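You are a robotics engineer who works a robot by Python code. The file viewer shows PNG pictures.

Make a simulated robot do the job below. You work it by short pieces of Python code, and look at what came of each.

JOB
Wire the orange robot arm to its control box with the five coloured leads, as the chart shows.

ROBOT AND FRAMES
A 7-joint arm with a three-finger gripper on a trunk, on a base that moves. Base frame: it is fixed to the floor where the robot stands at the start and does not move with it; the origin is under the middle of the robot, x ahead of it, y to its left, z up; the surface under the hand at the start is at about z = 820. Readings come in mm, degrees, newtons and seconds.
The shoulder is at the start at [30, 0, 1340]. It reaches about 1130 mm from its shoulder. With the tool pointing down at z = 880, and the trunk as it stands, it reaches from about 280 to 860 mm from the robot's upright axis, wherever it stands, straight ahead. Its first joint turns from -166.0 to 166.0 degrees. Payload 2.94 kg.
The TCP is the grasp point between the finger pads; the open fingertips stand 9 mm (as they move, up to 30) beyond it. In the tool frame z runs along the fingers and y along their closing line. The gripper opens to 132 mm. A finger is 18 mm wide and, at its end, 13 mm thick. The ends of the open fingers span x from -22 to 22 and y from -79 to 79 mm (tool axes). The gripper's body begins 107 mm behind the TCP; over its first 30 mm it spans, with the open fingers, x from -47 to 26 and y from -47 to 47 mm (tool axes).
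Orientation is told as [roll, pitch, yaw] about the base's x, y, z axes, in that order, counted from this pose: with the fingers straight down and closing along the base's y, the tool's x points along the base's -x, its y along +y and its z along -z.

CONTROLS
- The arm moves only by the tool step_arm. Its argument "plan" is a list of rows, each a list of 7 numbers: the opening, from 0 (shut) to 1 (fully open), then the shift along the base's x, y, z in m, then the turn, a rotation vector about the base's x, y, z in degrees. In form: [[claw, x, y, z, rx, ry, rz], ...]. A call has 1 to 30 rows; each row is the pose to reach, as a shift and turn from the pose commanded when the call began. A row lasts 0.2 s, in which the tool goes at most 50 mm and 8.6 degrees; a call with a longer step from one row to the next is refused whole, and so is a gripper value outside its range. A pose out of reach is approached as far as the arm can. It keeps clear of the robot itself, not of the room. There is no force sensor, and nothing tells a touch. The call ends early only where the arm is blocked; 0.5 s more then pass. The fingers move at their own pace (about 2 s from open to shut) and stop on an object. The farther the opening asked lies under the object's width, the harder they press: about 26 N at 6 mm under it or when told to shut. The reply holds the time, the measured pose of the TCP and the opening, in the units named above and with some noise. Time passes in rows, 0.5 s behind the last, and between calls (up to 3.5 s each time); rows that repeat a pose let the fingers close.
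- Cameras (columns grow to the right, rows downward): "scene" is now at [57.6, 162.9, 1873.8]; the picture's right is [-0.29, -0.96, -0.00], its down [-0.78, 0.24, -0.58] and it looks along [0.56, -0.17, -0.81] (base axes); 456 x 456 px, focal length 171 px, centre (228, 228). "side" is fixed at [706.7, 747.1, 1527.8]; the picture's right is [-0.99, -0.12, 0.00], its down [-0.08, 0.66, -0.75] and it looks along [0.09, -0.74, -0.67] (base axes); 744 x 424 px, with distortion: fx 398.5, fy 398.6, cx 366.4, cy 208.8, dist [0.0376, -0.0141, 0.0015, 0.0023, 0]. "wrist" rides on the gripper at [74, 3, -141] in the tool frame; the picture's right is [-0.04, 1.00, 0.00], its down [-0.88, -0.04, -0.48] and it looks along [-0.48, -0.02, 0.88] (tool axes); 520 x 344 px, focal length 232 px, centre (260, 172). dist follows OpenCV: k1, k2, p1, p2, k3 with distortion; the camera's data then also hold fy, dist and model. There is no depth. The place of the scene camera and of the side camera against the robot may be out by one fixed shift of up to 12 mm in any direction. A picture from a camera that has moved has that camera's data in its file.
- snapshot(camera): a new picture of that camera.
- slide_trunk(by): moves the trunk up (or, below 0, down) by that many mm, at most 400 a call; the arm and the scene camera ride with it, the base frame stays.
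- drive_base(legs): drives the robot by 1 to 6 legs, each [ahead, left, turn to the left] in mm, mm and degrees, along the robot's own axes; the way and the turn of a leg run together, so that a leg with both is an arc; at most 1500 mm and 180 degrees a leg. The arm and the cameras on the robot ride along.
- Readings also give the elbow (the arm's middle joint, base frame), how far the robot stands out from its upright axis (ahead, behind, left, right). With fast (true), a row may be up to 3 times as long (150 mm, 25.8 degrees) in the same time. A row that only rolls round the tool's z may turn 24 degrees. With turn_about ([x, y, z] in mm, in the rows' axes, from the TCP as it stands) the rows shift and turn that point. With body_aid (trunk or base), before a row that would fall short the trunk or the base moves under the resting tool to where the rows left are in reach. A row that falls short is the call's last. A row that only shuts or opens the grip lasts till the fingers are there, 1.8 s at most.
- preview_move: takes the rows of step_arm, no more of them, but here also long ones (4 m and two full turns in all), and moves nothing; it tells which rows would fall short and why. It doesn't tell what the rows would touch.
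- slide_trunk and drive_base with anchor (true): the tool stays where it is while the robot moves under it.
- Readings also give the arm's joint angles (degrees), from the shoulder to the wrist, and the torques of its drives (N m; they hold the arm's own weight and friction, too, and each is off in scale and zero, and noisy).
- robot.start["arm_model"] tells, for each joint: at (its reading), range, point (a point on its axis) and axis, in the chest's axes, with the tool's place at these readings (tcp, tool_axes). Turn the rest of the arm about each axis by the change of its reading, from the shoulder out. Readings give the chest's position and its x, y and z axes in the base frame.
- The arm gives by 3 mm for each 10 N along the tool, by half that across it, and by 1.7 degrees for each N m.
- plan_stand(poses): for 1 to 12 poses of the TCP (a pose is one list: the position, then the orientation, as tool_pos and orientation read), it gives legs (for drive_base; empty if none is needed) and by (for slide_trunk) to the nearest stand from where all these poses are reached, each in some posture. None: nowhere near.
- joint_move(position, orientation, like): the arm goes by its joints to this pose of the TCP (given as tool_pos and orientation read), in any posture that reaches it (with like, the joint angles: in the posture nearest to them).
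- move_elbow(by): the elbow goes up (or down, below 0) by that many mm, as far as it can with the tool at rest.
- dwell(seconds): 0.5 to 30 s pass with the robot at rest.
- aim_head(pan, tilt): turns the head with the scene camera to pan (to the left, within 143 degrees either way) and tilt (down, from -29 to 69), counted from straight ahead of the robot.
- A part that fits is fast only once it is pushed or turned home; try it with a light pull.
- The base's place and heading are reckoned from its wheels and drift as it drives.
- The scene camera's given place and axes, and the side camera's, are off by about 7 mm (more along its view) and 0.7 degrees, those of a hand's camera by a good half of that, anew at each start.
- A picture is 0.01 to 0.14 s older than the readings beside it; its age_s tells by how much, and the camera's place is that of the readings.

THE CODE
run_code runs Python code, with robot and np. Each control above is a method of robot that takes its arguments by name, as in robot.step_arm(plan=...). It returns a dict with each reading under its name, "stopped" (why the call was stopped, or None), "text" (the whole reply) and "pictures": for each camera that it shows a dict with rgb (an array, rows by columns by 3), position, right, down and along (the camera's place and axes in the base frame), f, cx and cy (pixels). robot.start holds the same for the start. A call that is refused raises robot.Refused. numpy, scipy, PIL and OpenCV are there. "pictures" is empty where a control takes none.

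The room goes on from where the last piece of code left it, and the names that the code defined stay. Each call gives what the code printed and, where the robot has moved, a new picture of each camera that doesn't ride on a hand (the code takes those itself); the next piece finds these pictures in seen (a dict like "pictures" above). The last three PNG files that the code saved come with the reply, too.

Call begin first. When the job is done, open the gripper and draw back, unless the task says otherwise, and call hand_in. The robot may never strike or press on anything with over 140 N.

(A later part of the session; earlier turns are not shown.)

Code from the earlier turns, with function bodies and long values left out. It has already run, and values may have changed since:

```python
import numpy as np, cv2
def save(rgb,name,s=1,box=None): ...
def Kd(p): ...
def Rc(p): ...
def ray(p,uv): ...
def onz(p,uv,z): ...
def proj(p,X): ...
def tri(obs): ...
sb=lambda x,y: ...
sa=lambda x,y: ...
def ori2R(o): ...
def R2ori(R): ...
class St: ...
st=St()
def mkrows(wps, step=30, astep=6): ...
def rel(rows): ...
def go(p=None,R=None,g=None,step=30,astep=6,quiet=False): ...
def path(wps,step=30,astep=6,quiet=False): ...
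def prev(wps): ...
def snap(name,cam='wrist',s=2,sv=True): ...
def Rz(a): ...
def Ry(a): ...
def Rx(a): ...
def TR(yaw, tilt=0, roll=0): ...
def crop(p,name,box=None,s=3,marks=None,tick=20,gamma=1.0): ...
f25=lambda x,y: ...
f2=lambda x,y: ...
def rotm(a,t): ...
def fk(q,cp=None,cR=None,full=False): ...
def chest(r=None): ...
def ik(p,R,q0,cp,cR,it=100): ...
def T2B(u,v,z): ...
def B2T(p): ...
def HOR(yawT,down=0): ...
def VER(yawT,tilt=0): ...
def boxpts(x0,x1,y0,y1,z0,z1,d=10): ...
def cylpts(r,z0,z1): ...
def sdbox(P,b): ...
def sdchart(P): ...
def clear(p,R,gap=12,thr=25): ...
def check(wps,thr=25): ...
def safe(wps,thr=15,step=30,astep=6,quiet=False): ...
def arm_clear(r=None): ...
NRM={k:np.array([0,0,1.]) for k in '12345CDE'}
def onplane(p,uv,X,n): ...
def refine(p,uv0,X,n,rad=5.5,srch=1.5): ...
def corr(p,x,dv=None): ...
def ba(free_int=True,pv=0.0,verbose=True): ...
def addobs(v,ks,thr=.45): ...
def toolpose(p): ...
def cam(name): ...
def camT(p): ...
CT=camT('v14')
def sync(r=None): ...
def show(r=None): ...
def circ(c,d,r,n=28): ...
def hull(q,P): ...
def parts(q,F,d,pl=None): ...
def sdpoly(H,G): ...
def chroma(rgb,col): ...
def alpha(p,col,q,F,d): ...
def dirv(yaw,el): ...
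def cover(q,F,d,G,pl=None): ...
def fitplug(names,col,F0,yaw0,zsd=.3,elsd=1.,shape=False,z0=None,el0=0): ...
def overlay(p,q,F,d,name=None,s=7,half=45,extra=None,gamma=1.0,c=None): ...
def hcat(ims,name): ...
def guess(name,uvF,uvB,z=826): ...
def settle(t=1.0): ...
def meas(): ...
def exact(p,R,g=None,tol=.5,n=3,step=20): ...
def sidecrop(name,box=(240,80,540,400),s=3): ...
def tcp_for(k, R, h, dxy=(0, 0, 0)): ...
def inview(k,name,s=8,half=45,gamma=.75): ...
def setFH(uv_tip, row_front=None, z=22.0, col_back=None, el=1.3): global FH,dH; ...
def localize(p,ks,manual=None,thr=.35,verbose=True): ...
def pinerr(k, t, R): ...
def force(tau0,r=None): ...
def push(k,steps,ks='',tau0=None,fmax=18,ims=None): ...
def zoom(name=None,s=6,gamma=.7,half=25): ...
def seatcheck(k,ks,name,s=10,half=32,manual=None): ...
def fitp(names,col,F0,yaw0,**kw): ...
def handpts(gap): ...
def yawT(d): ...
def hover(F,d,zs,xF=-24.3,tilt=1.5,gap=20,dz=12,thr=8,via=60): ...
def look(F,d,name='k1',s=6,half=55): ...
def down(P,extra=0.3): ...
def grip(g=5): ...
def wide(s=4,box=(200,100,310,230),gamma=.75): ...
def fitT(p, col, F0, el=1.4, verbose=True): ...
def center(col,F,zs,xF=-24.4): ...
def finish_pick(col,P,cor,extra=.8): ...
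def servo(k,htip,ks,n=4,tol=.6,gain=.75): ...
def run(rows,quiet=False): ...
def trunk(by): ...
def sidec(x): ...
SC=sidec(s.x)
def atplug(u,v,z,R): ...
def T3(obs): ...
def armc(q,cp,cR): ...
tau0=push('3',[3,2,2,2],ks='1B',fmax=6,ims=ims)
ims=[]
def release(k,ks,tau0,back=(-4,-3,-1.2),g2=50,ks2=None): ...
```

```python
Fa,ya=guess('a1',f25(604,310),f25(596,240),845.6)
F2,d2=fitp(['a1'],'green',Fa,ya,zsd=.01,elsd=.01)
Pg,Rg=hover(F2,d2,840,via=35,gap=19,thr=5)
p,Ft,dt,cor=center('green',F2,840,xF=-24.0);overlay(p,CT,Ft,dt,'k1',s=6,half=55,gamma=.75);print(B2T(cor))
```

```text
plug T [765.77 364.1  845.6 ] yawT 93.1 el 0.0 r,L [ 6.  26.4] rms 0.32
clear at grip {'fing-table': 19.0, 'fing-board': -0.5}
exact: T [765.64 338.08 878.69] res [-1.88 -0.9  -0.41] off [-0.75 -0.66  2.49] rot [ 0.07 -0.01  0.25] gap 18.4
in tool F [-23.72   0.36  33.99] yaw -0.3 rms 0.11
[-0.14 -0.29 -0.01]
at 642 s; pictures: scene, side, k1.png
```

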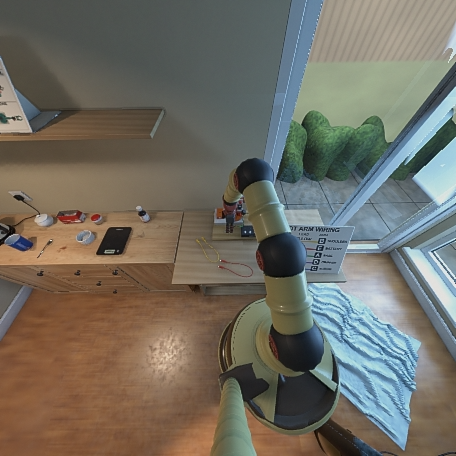

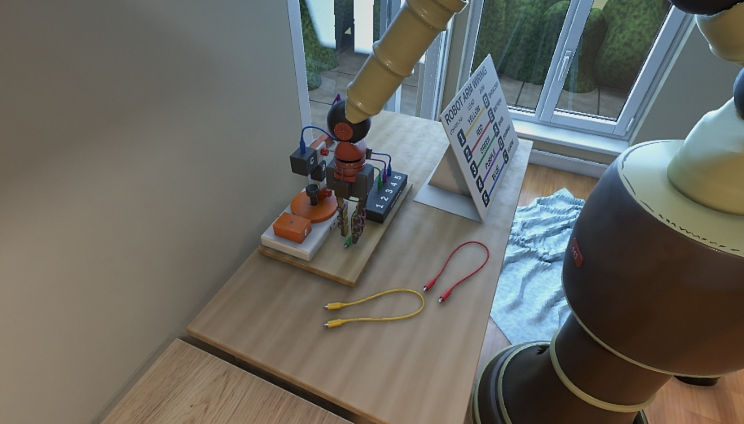

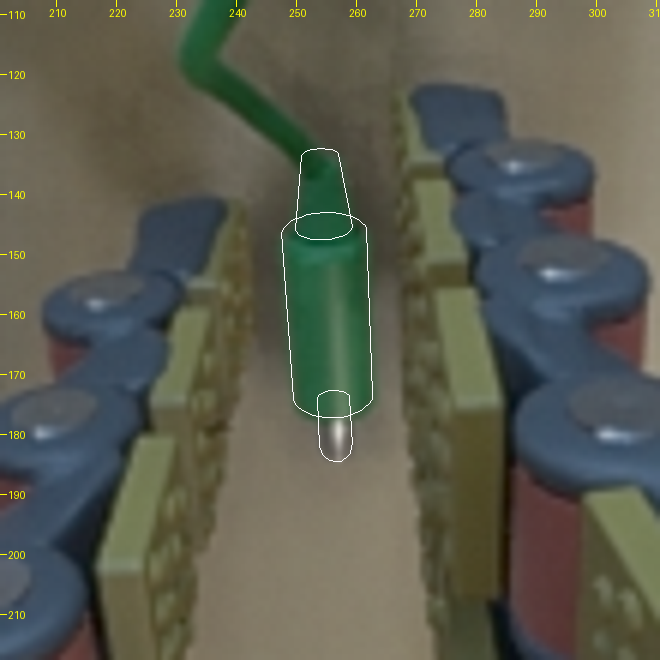

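```python
FH,dH=finish_pick('green',Pg,cor*.5,extra=1.0)
Ri=VER(0,1.4)
if 10<st.r['finger_gap']<13:
    print(clear(tcp_for('A',Ri,0),Ri,12,30))
    safe([(T2B(750,345,890),VER(45,0),None),(T2B(750,330,885),Ri,None),(tcp_for('A',Ri,26),Ri,None)],thr=5,step=10,astep=4);settle()
    p=inview('A','i1');save(p['rgb'],'i1f.png',2)
```

```text
t 644.3 T [766.87 336.34 868.33] errT [ 0.18 -1.83 -0.26] rot [-0.05  0.    0.12] gap 18.5 q [  3  51  15  82   3  32 -82]
F [-0.11 -1.03 -1.2 ]
in tool F [-25.09   0.63  21.99] yaw -0.4 rms 0.11
gap 11.2
in tool F [-24.91   0.33  21.99] yaw -0.7 rms 0.16
gap 11.2
{'fing-table': np.float64(27.3), 'fing-board': np.float64(7.8), 'fing-tbase': np.float64(3.0), 'fing-tturn': np.float64(13.5), 'body-col': np.float64(27.3), 'body-C': np.float64(23.6), 'body-boom': np.float64(29.6), 'body-knobU': np.float64(27.4)}
t 655.0 T [767.85 319.36 874.04] errT [-0.5  -1.49 -1.24] rot [-0.18  0.1   0.04] gap 11.2 q [ 4 49 17 83 -1 30 14]
socket in tool [-51.57   1.71  21.36] minus plug front [-26.66   1.37  -0.64] px [259.3  210.01]
at 656 s; pictures: scene, side, k4.png, i1.png, i1f.png
```

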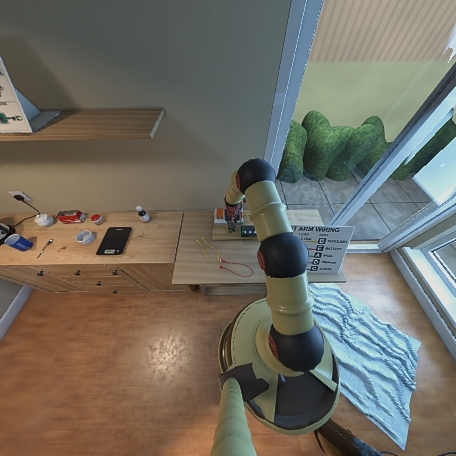

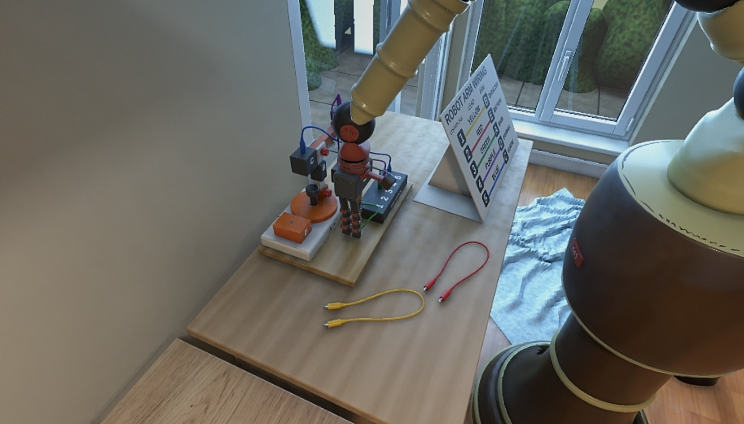

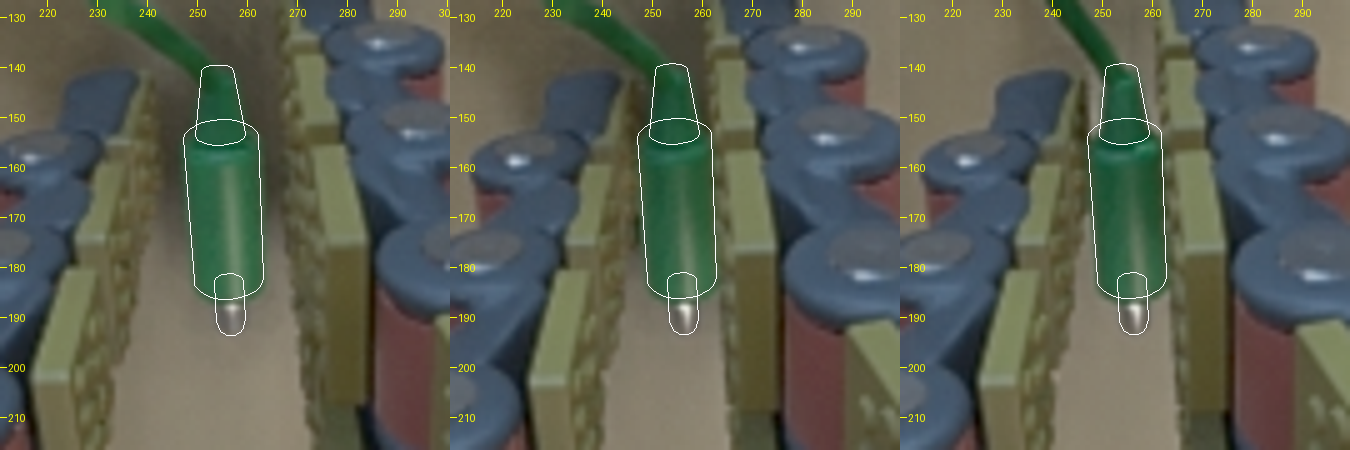

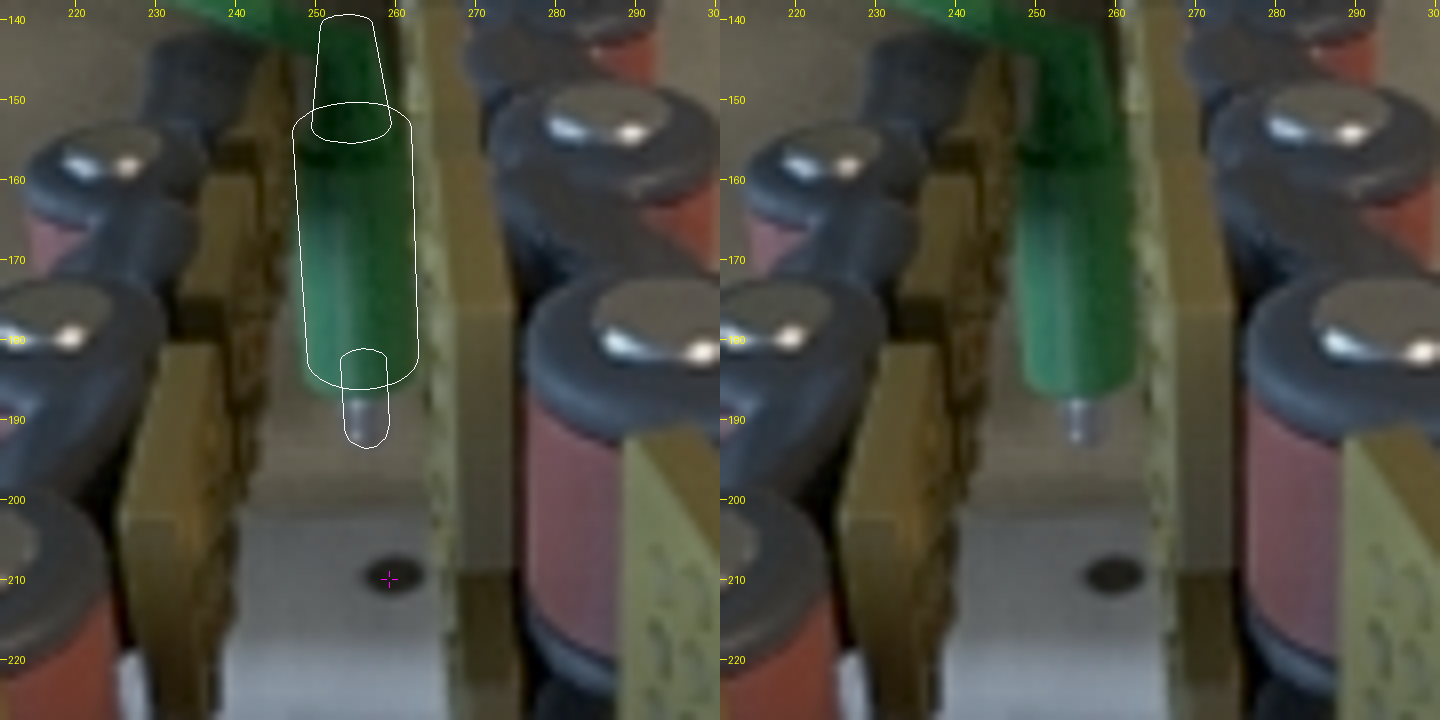

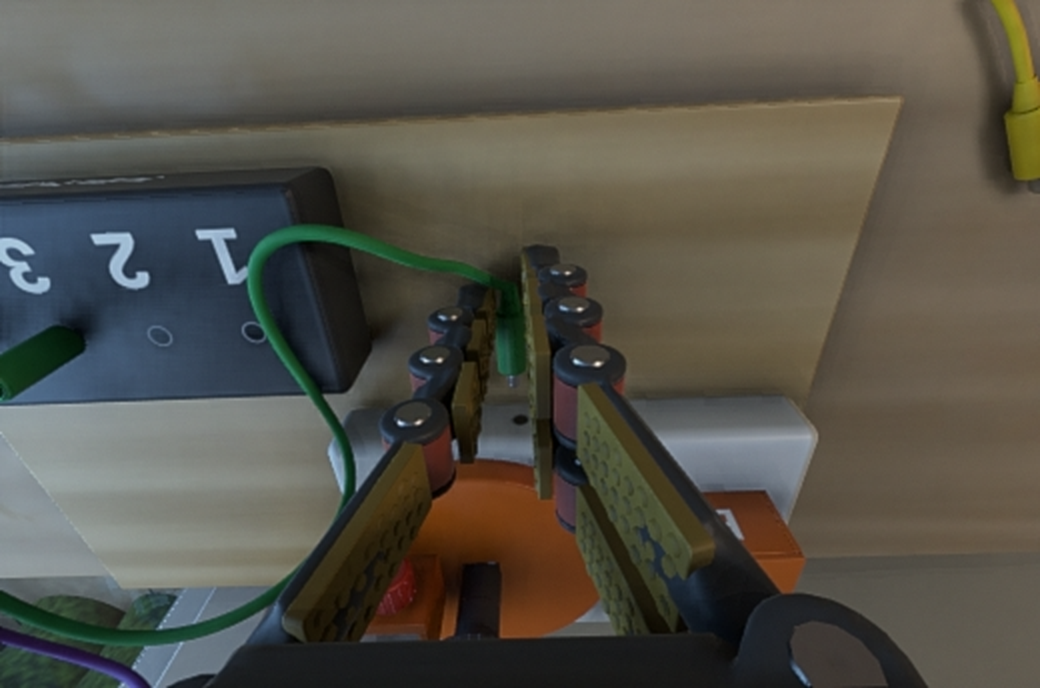

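```python
setFH((255.6,193.3),186.8,22.2,254.2)
e,h=servo('A',5,'A2',n=4,tol=.7)
ims=[];tau0=push('A',[3,2,2,2],ks='2',fmax=6,ims=ims);hcat(ims,'i2')
```

```text
FH [-25.14  -0.19  22.2 ] dH [-99.93  -2.9    2.27] res [ 0.    0.42 -0.39 -0.  ]
loc {'A': [259.7, 209.4], '2': [79.5, 167.6]} dT [ 0.68 -0.33 -0.06] res 0.06
  lateral T [ 0.   -2.55 -1.49] tool [ 0.04 -2.54  1.49] h 15.7
loc {'A': [255.4, 197.9], '2': [68.8, 151.8]} dT [-0.41 -0.81  0.38] res 0.04
  lateral T [ 0.    0.48 -0.33] tool [0.01 0.48 0.33] h 4.5
cmd h 2.1 meas h 1.6 lat tool [-0.    0.32 -0.1 ] F(T) [-0.33  0.15 -0.54] rot [ 0.18  0.02 -0.05] gap 11.2
cmd h 0.1 meas h 0.0 lat tool [-0.02  0.68 -0.96] F(T) [ 0.22 -0.02 -0.25] rot [ 0.22  0.08 -0.  ] gap 11.2
cmd h -1.9 meas h -1.5 lat tool [0.01 1.56 0.57] F(T) [ 2.69  1.41 -1.19] rot [ 0.29  0.2  -0.02] gap 11.2
cmd h -3.9 meas h -4.0 lat tool [0.04 1.41 1.63] F(T) [ 4.91  1.92 -1.12] rot [0.26 0.23 0.08] gap 11.2
at 662 s; pictures: scene, side, i2.png
```

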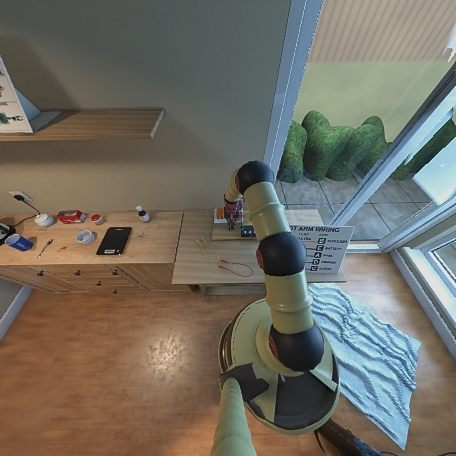

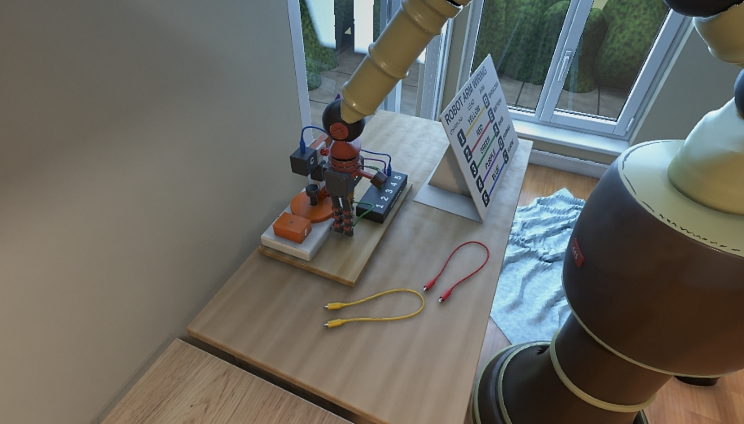

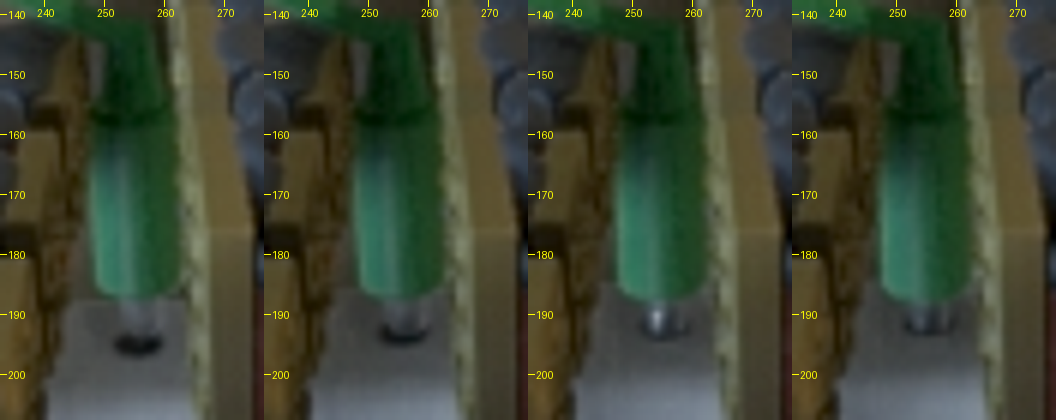

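```python
go(st.p+T2B(0,-.7,.4),quiet=True)
ims=[];push('A',[2.5,2.5,2,2,2,2,2,2],ks='2',tau0=tau0,fmax=16,ims=ims);hcat(ims[-6:],'i2')
```

```text
cmd h -6.4 meas h -3.3 lat tool [0.02 0.9  1.13] F(T) [ 8.63  1.72 -0.67] rot [0.48 0.44 0.07] gap 11.2
cmd h -8.9 meas h -5.6 lat tool [0.02 0.55 1.62] F(T) [10.77  0.05 -1.03] rot [ 0.45  0.64 -0.06] gap 11.2
cmd h -10.9 meas h -5.0 lat tool [0.   0.61 0.22] F(T) [12.94 -0.1  -1.01] rot [0.41 0.68 0.03] gap 11.2
cmd h -12.9 meas h -8.6 lat tool [ 0.01 -0.21  1.15] F(T) [10.47  0.28 -1.03] rot [0.45 0.7  0.01] gap 11.2
cmd h -14.9 meas h -9.1 lat tool [ 0.01 -0.98  1.98] F(T) [14.74  2.31 -2.49] rot [0.52 0.93 0.11] gap 11.2
cmd h -16.9 meas h -8.9 lat tool [0.01 0.59 0.7 ] F(T) [17.67  2.57 -3.08] rot [0.6  1.13 0.17] gap 11.2
at 669 s; pictures: scene, side, i2.png
```

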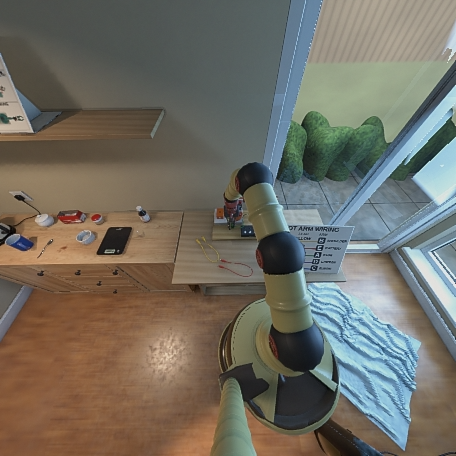

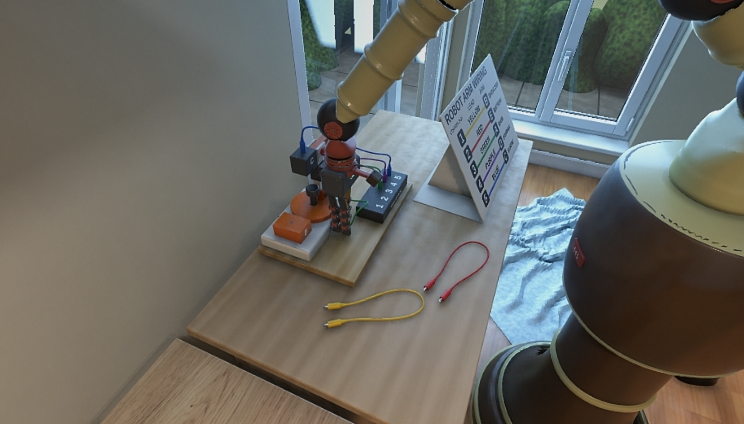

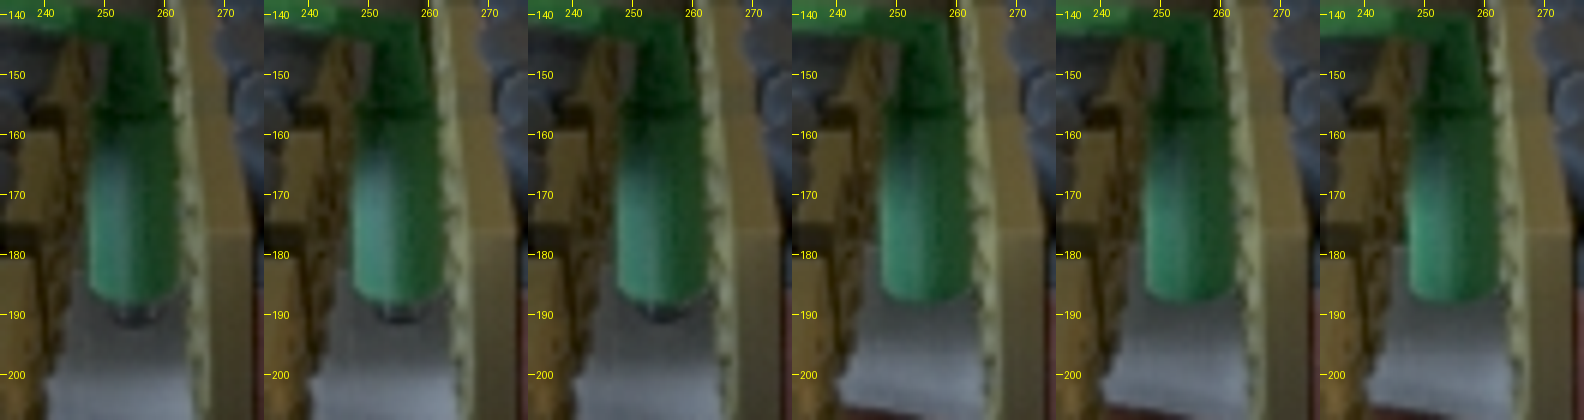

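```python
push('A',[1.5],ks='2',tau0=tau0,fmax=25)
push('A',[-5,-4,-1.5],ks='2',tau0=tau0,fmax=30)
go(st.p-NRM['A']*.5,quiet=True);go(g=19/132,quiet=True);settle(1.5)
go(st.p+NRM['A']*3+[0,0,30],step=6,quiet=True)
go(st.p+NRM['A']*5+[0,0,20],g=40/132,step=8,quiet=True);settle(1.5)
p,q=seatcheck('A','12','i1');save(p['rgb'],'i1f.png',2)
safe([(T2B(740,370,960),VER(0,0),None),(T2B(740,380,945),VER(-70,0),70/132)],thr=10);settle(1.5);p,q=seatcheck('A','12EB','i2');save(p['rgb'],'i2f.png',2)
```

```text
cmd h -18.4 meas h -9.6 lat tool [-0.01 -0.92  2.7 ] F(T) [21.42  0.68 -4.19] rot [0.53 1.49 0.1 ] gap 11.2
cmd h -13.4 meas h -8.9 lat tool [0.01 0.24 1.75] F(T) [12.46  2.06 -2.14] rot [ 0.58  1.07 -0.04] gap 11.2
cmd h -9.4 meas h -9.3 lat tool [ 0.03 -1.27  1.79] F(T) [2.89 1.94 1.55] rot [0.35 0.31 0.22] gap 11.2
cmd h -7.9 meas h -9.0 lat tool [ 0.02 -0.25  1.03] F(T) [0.07 2.21 3.25] rot [0.38 0.25 0.07] gap 11.2
loc {'1': [149.1, 117.2], '2': [110.9, 119.0]} dT [ 0.11 -0.3   0.09] res 0.08
t 683.6 T [741.79 379.53 942.38] errT [ 1.79 -0.47 -2.62] rot [-0.35  0.42 -0.25] gap 70.0 q [-2 41 17 85  0 37 89]
loc {'1': [240.1, 245.1], 'E': [421.9, 171.4]} dT [-0.28 -0.15 -0.47] res 0.06
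at 685 s; pictures: scene, side, i1f.png, i2.png, i2f.png
```

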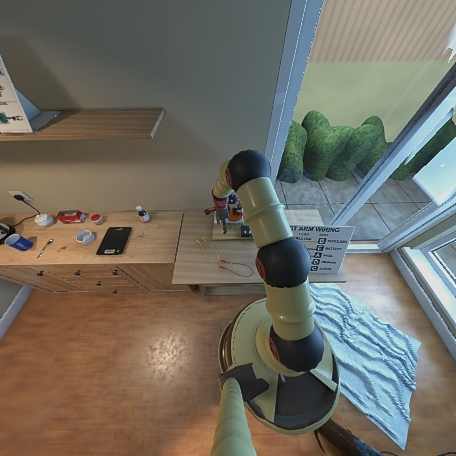

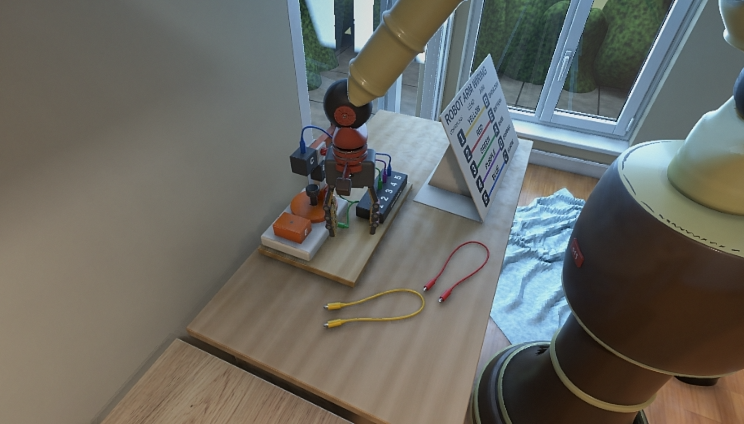

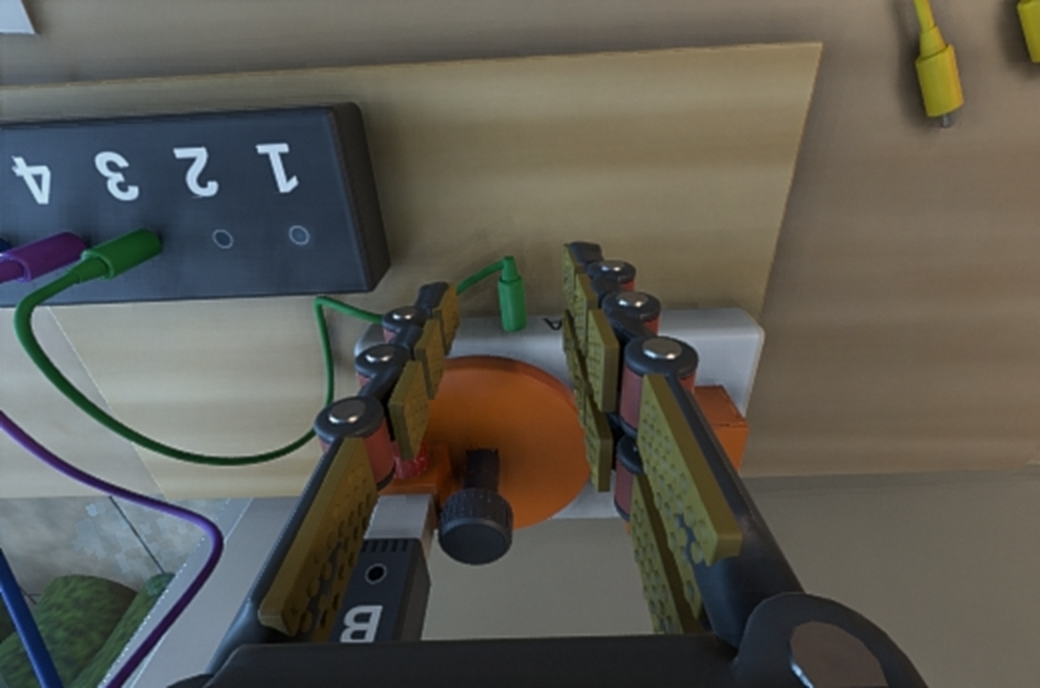

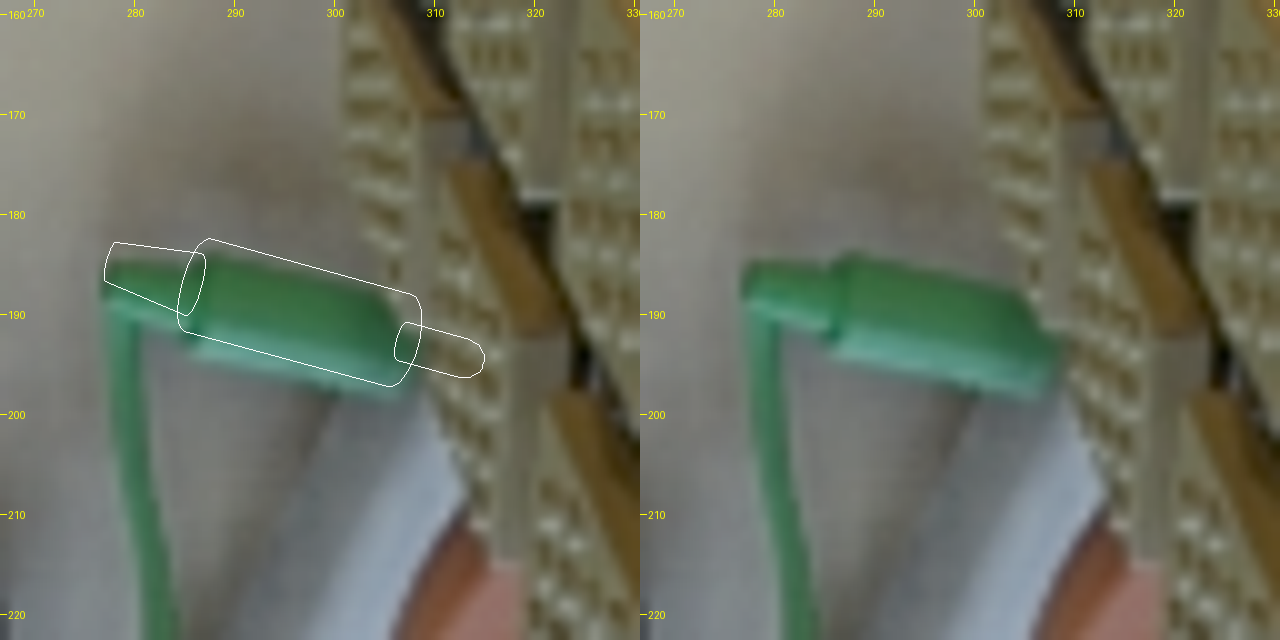

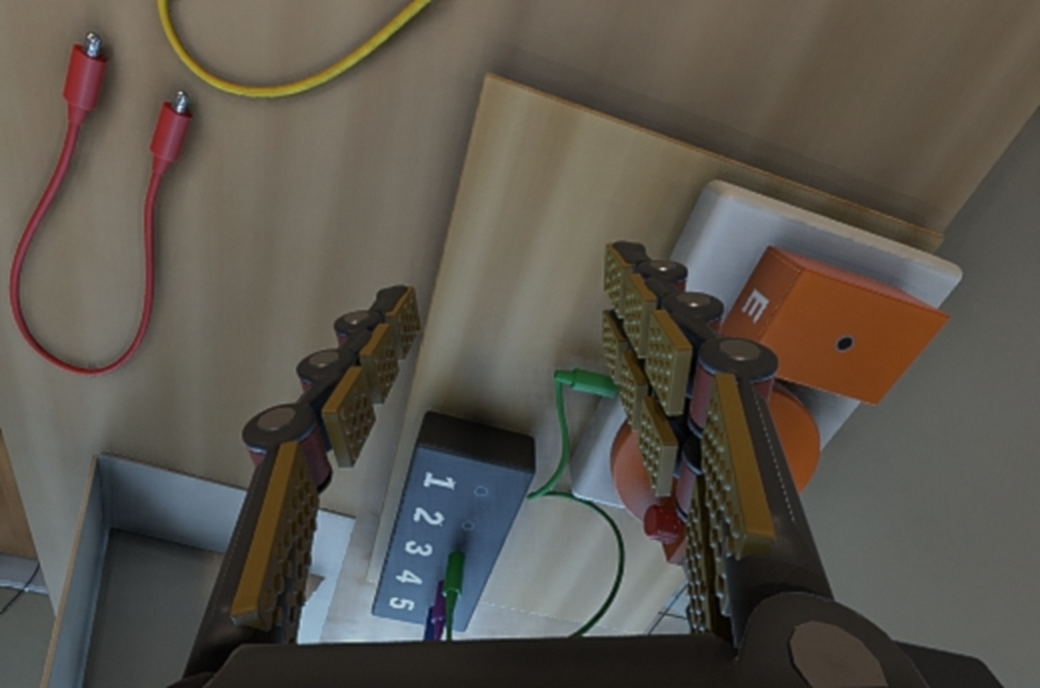

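```python
for uv in [(86,57),(80,105),(179,114),(165,158)]: print(B2T(onz(cam('i2'),f2(*uv),826)))
safe([(T2B(640,390,960),VER(0,0),50/132),(T2B(530,385,925),VER(78,0),None)],thr=15);settle();snap('a1',s=2.5)
```

```text
[525.63 401.1  826.  ]
[520.06 378.49 826.  ]
[566.32 388.79 826.  ]
[558.52 365.19 826.  ]
t 690.7 T [529.95 383.98 923.4 ] errT [-0.05 -1.02 -1.6 ] rot [-0.15 -0.23  0.16] gap 50.1 q [-11  23  30 112  -1  16 -50]
at 692 s; pictures: scene, side, a1.png
```

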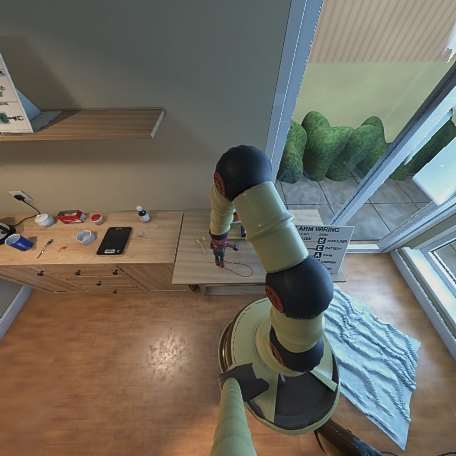

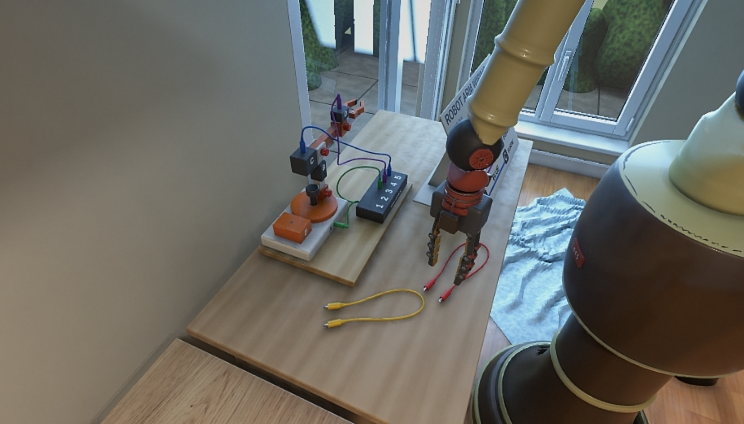

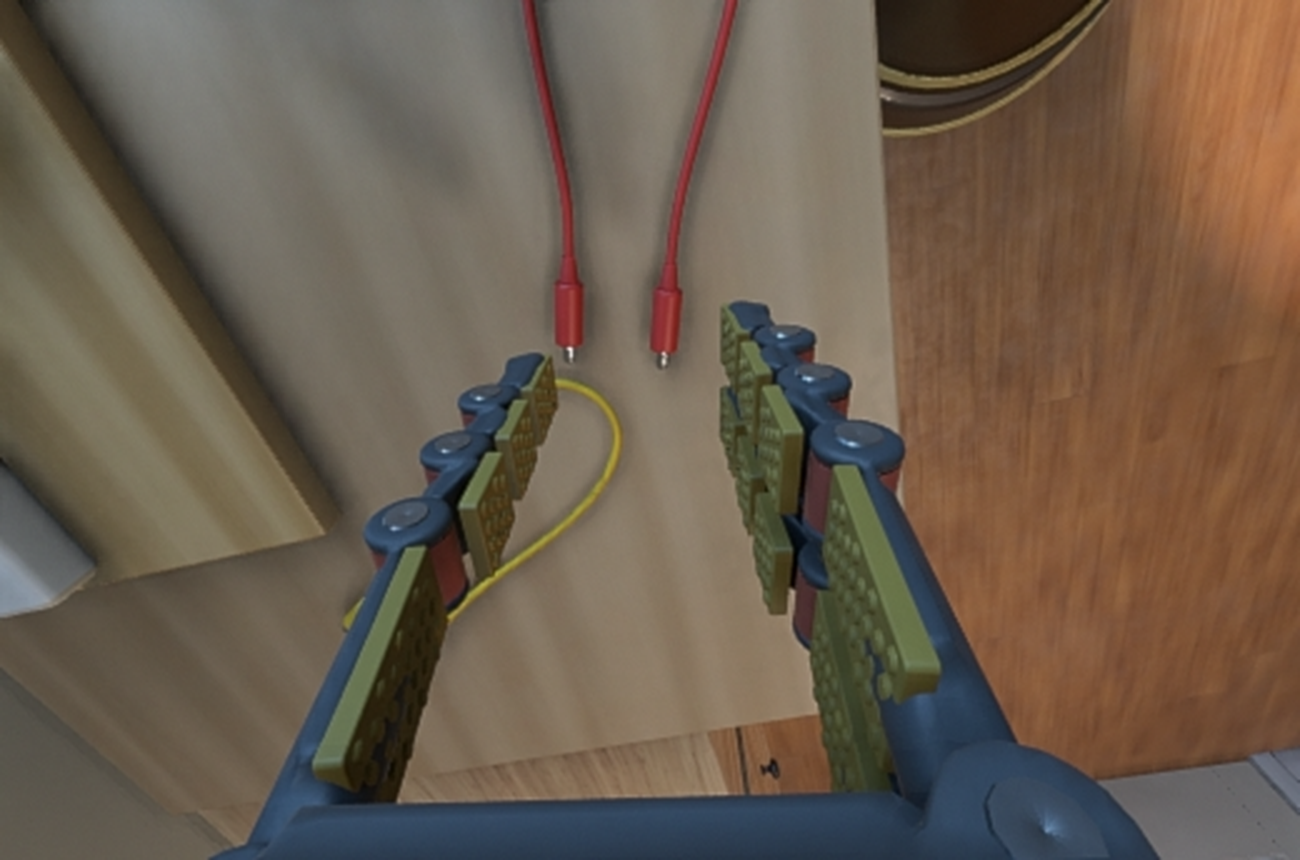

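```python
Fa,ya=guess('a1',f25(665,351),f25(668,291),825.8)
F2,d2=fitp(['a1'],'red',Fa,ya,zsd=.01,elsd=.01)
st.r=robot.move_elbow(by=-70);settle();show();sync();st.off=np.zeros(3)
Pg,Rg=hover(F2,d2,820,via=45);print(st.r['joint angles'])
p,Ft,dt,cor=center('red',F2,820);overlay(p,CT,Ft,dt,'k1',s=6,half=55,gamma=.75);print(B2T(cor))
```

```text
plug T [525.11 402.67 825.8 ] yawT 71.6 el 0.0 r,L [ 6.  26.4] rms 0.25
t 694.4 T [530.28 384.24 923.3 ] errT [ 0.28 -0.76 -1.7 ] rot [-0.15 -0.22  0.06] gap 50.1 q [-11  16  29 113   0  22 -50]
clear at grip {'fing-table': -1.0}
exact: T [518.27 378.94 859.54] res [0.75 0.27 0.44] off [-1.1  -0.17  0.06] rot [-0.05 -0.22  0.22] gap 20.2
[-10.2, 21.3, 33.6, 111.5, 4.7, 12.2, -49.2]
in tool F [-23.28   0.77  33.99] yaw -0.4 rms 0.08
[-0.89 -0.89 -0.03]
at 700 s; pictures: scene, side, k1.png
```

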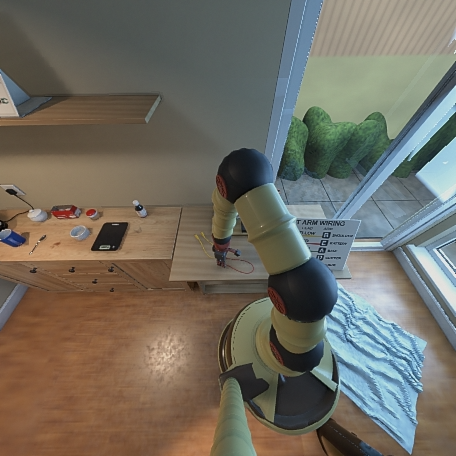

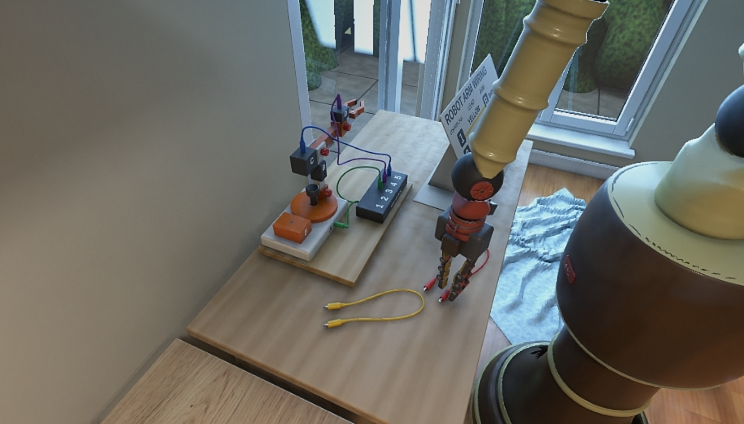

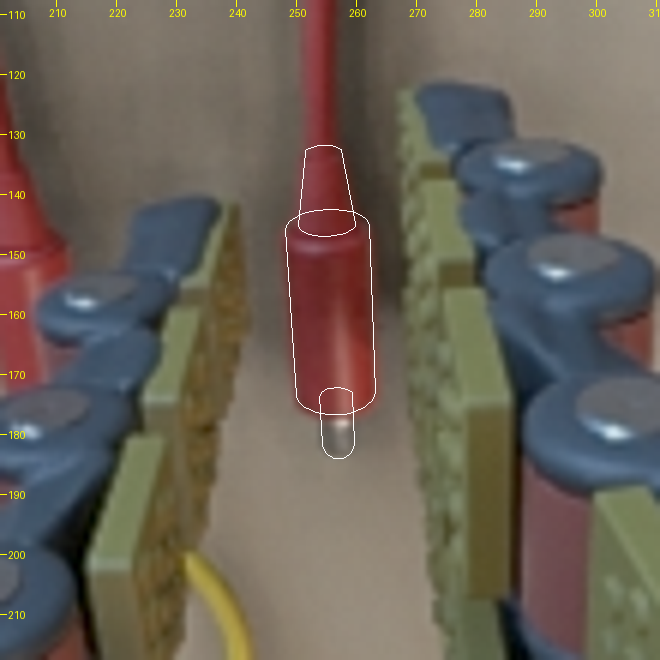

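```python
FH,dH=finish_pick('red',Pg,cor*.8,extra=.6)
Ri=HOR(-35,1.5)
if 10<st.r['finger_gap']<13:
    safe([(T2B(560,370,1000),VER(85,0),None),(T2B(590,390,1150),VER(110,0),None),(T2B(640,430,1270),VER(135,0),None)],thr=15,step=20);settle()
    safe([(T2B(670,450,1245),HOR(-45,45),None),(T2B(690,470,1215),Ri,None)],thr=20,step=12,astep=4);settle(3);sidecrop('s1',(240,40,560,400),2.5);snap('a1')
```

```text
t 701.8 T [516.64 378.54 846.66] errT [0.93 0.76 0.12] rot [-0.14 -0.09  0.13] gap 20.2 q [-10  23  34 111   5  11 -50]
F [ 0.92  0.86 -4.38]
in tool F [-24.28  -0.36  21.99] yaw -0.0 rms 0.11
gap 12.3
in tool F [-24.44   0.28  21.99] yaw 0.2 rms 0.16
gap 12.3
t 711.1 T [ 639.07  430.82 1271.74] errT [-0.93  0.82  1.74] rot [0.03 0.11 0.08] gap 12.3 q [ -10   12    8   89    0   71 -109]
t 718.6 T [ 691.56  470.33 1215.35] errT [1.56 0.33 0.35] rot [ 0.12  0.27 -0.07] gap 12.3 q [-36  23  26  95 -91  87 -35]
at 722 s; pictures: scene, side, k4.png, s1.png, a1.png
```

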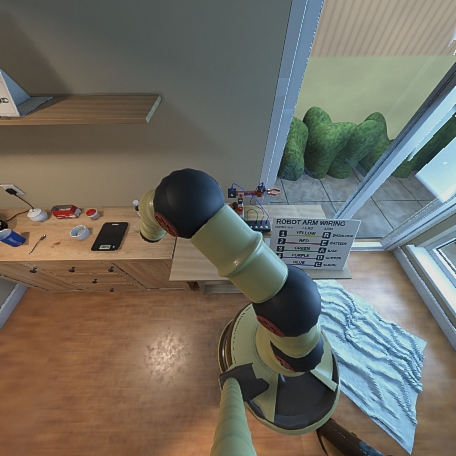

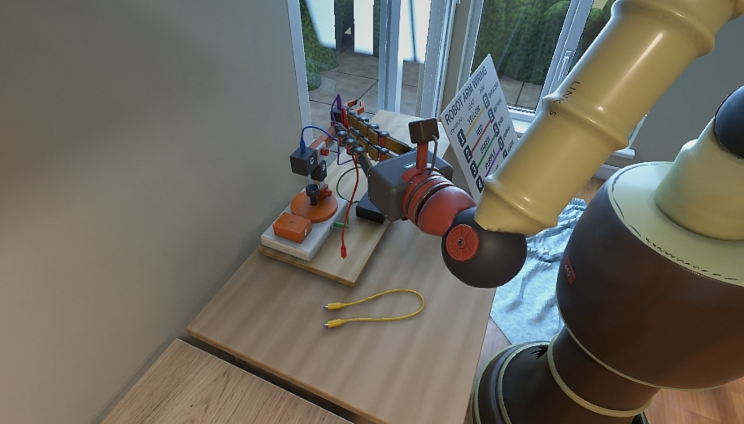

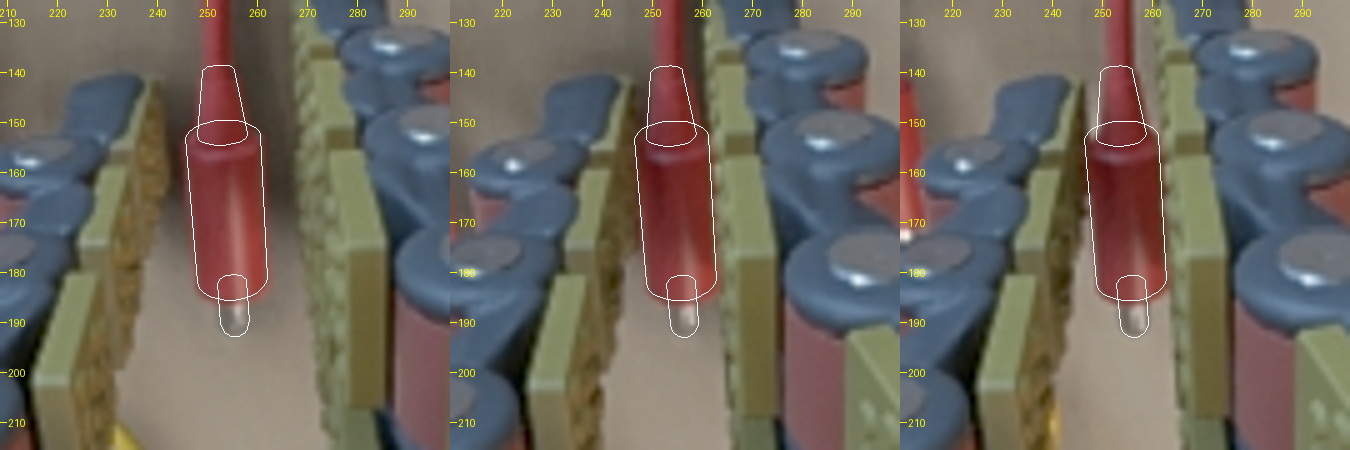

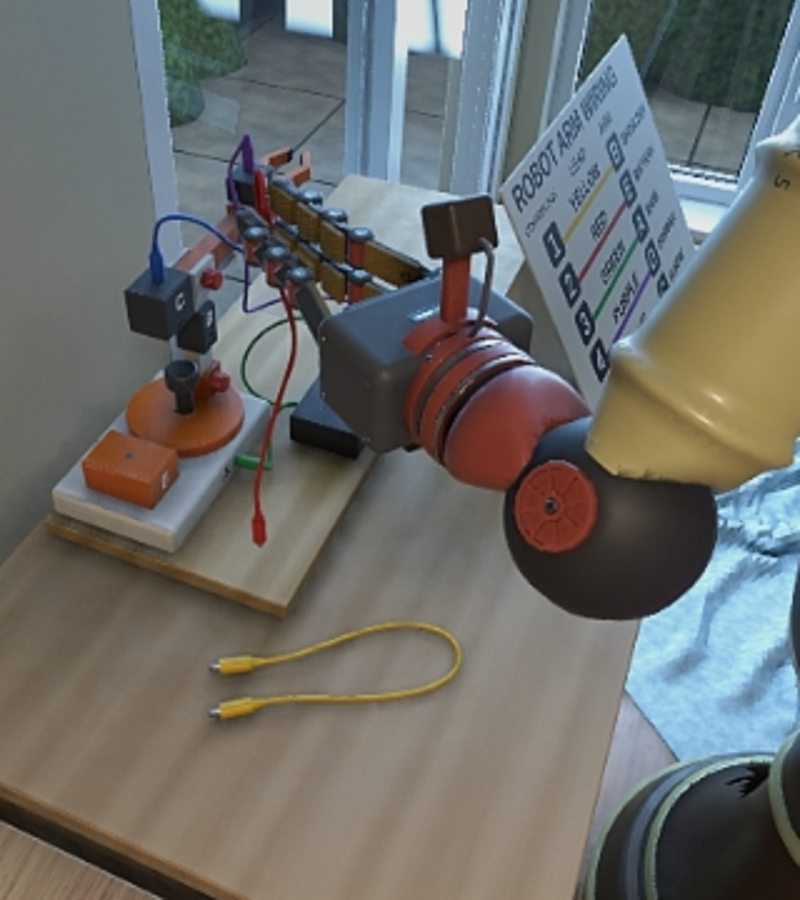

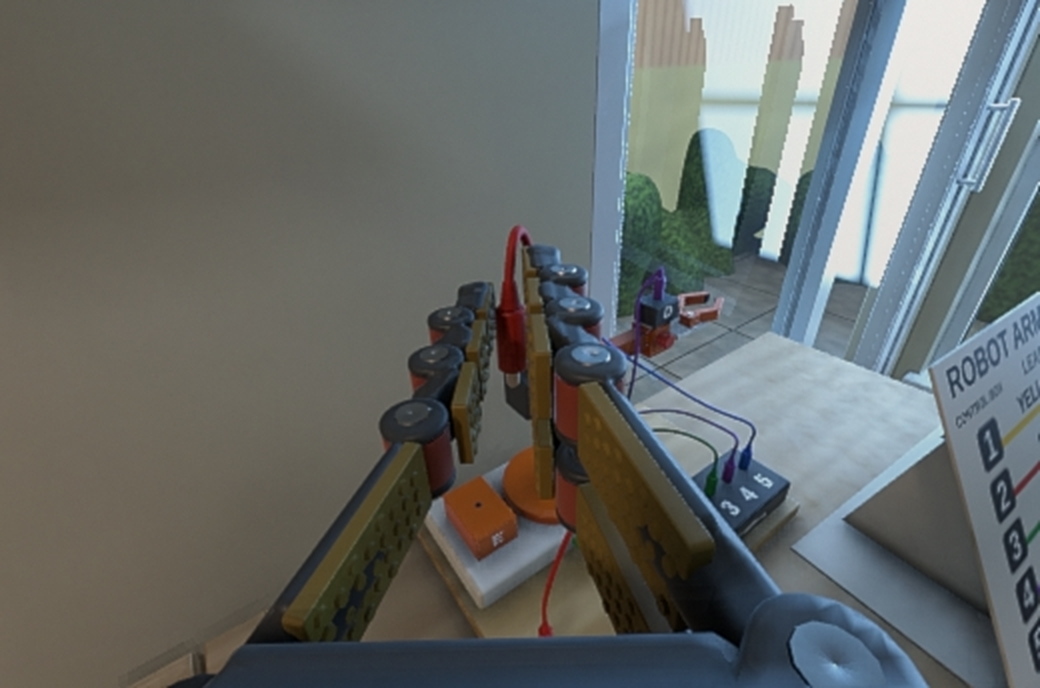

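```python
X,e=tri([(SC,(240+259/2.5,40+511/2.5)),(cam('a1'),f2(545,625))]);X[2]-=45;print(B2T(X),e)
dl=T2B(757,436,843)-X;print(B2T(dl))
Ri=HOR(-22,1.5)
safe([(st.p+dl*[1,1,0]+[0,0,min(0,dl[2]+15)],None,None)],step=10,quiet=True);settle(2)
P0=B2T(st.p);print(P0)
safe([(st.p+[0,0,-18],None,None),(T2B(P0[0]-5,P0[1]-80,P0[2]-42),None,None),(T2B(700,310,1065),Ri,None)],step=8);settle(1);sidecrop('s1',(240,40,560,400),2.5);snap('a1')
```

```text
[741.71 421.89 869.9 ] [0.5 0.5]
[ 15.29  14.11 -26.9 ]
[ 705.29  484.11 1203.1 ]
t 732.3 T [ 701.64  310.89 1065.69] errT [1.64 0.89 0.69] rot [-0.07  0.37 -0.27] gap 12.3 q [ -19   23   42  108 -121   85   -5]
at 733 s; pictures: scene, side, s1.png, a1.png
```

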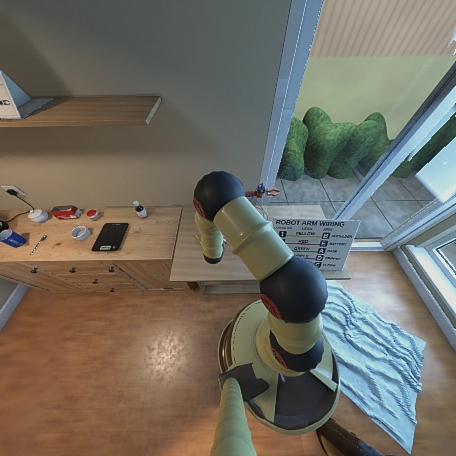

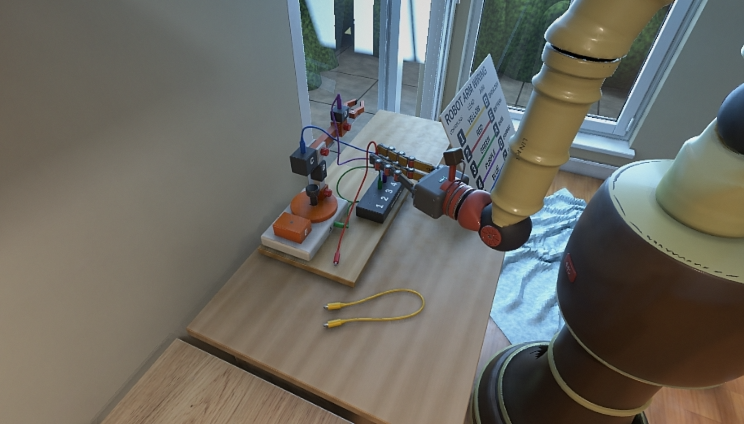

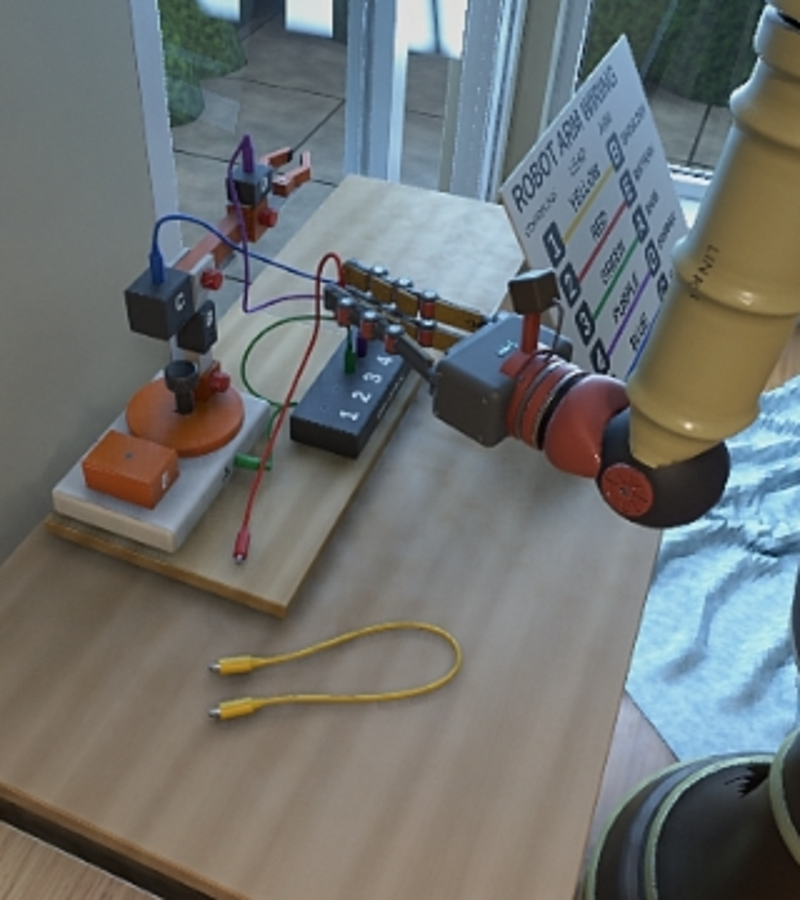

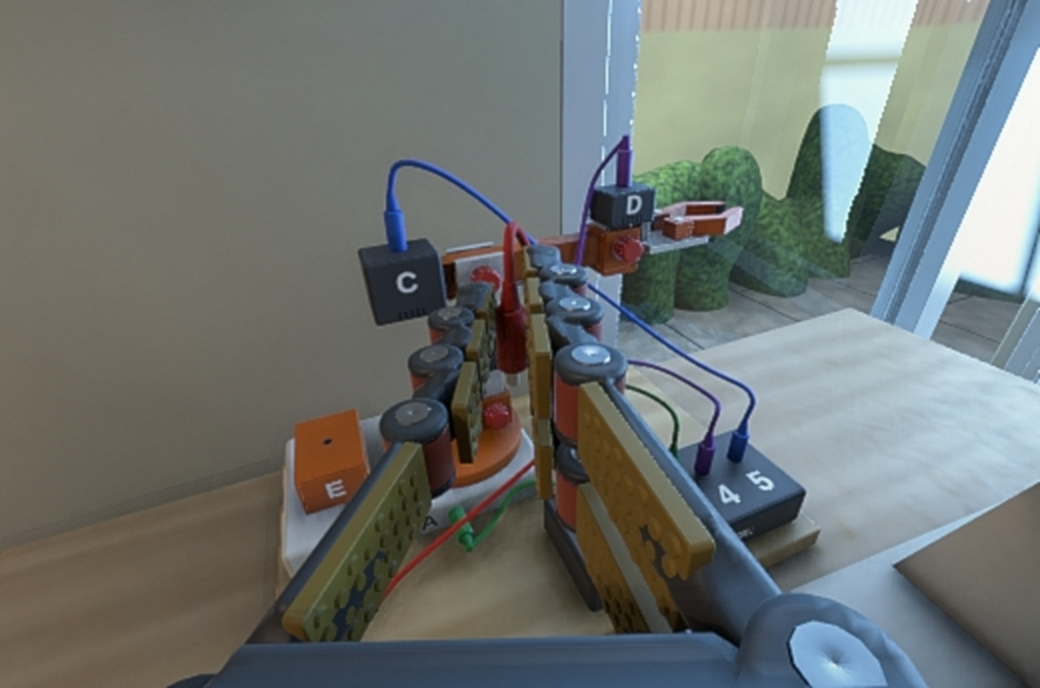

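```python
safe([(atplug(765,255,960,Ri),Ri,None),(atplug(785,235,905,Ri),Ri,None)],step=8,astep=4,thr=10,quiet=True);settle(1);snap('a1')
Ri=HOR(-25,1.5)
safe([(atplug(778,212,898,Ri),Ri,None),(tcp_for('2',Ri,24),Ri,None)],step=6,astep=4,thr=10);settle(1)
p=inview('2','i1');save(p['rgb'],'i1f.png',2)
```

```text
t 740.8 T [746.22 212.06 921.5 ] errT [ 1.19 -0.62  0.11] rot [-0.26  0.51 -0.06] gap 12.3 q [  -5   42   47   93 -133   90    2]
socket in tool [-48.41  -0.1   21.66] minus plug front [-23.98  -0.38  -0.33] px [256.98 206.87]
at 743 s; pictures: scene, side, a1.png, i1.png, i1f.png
```

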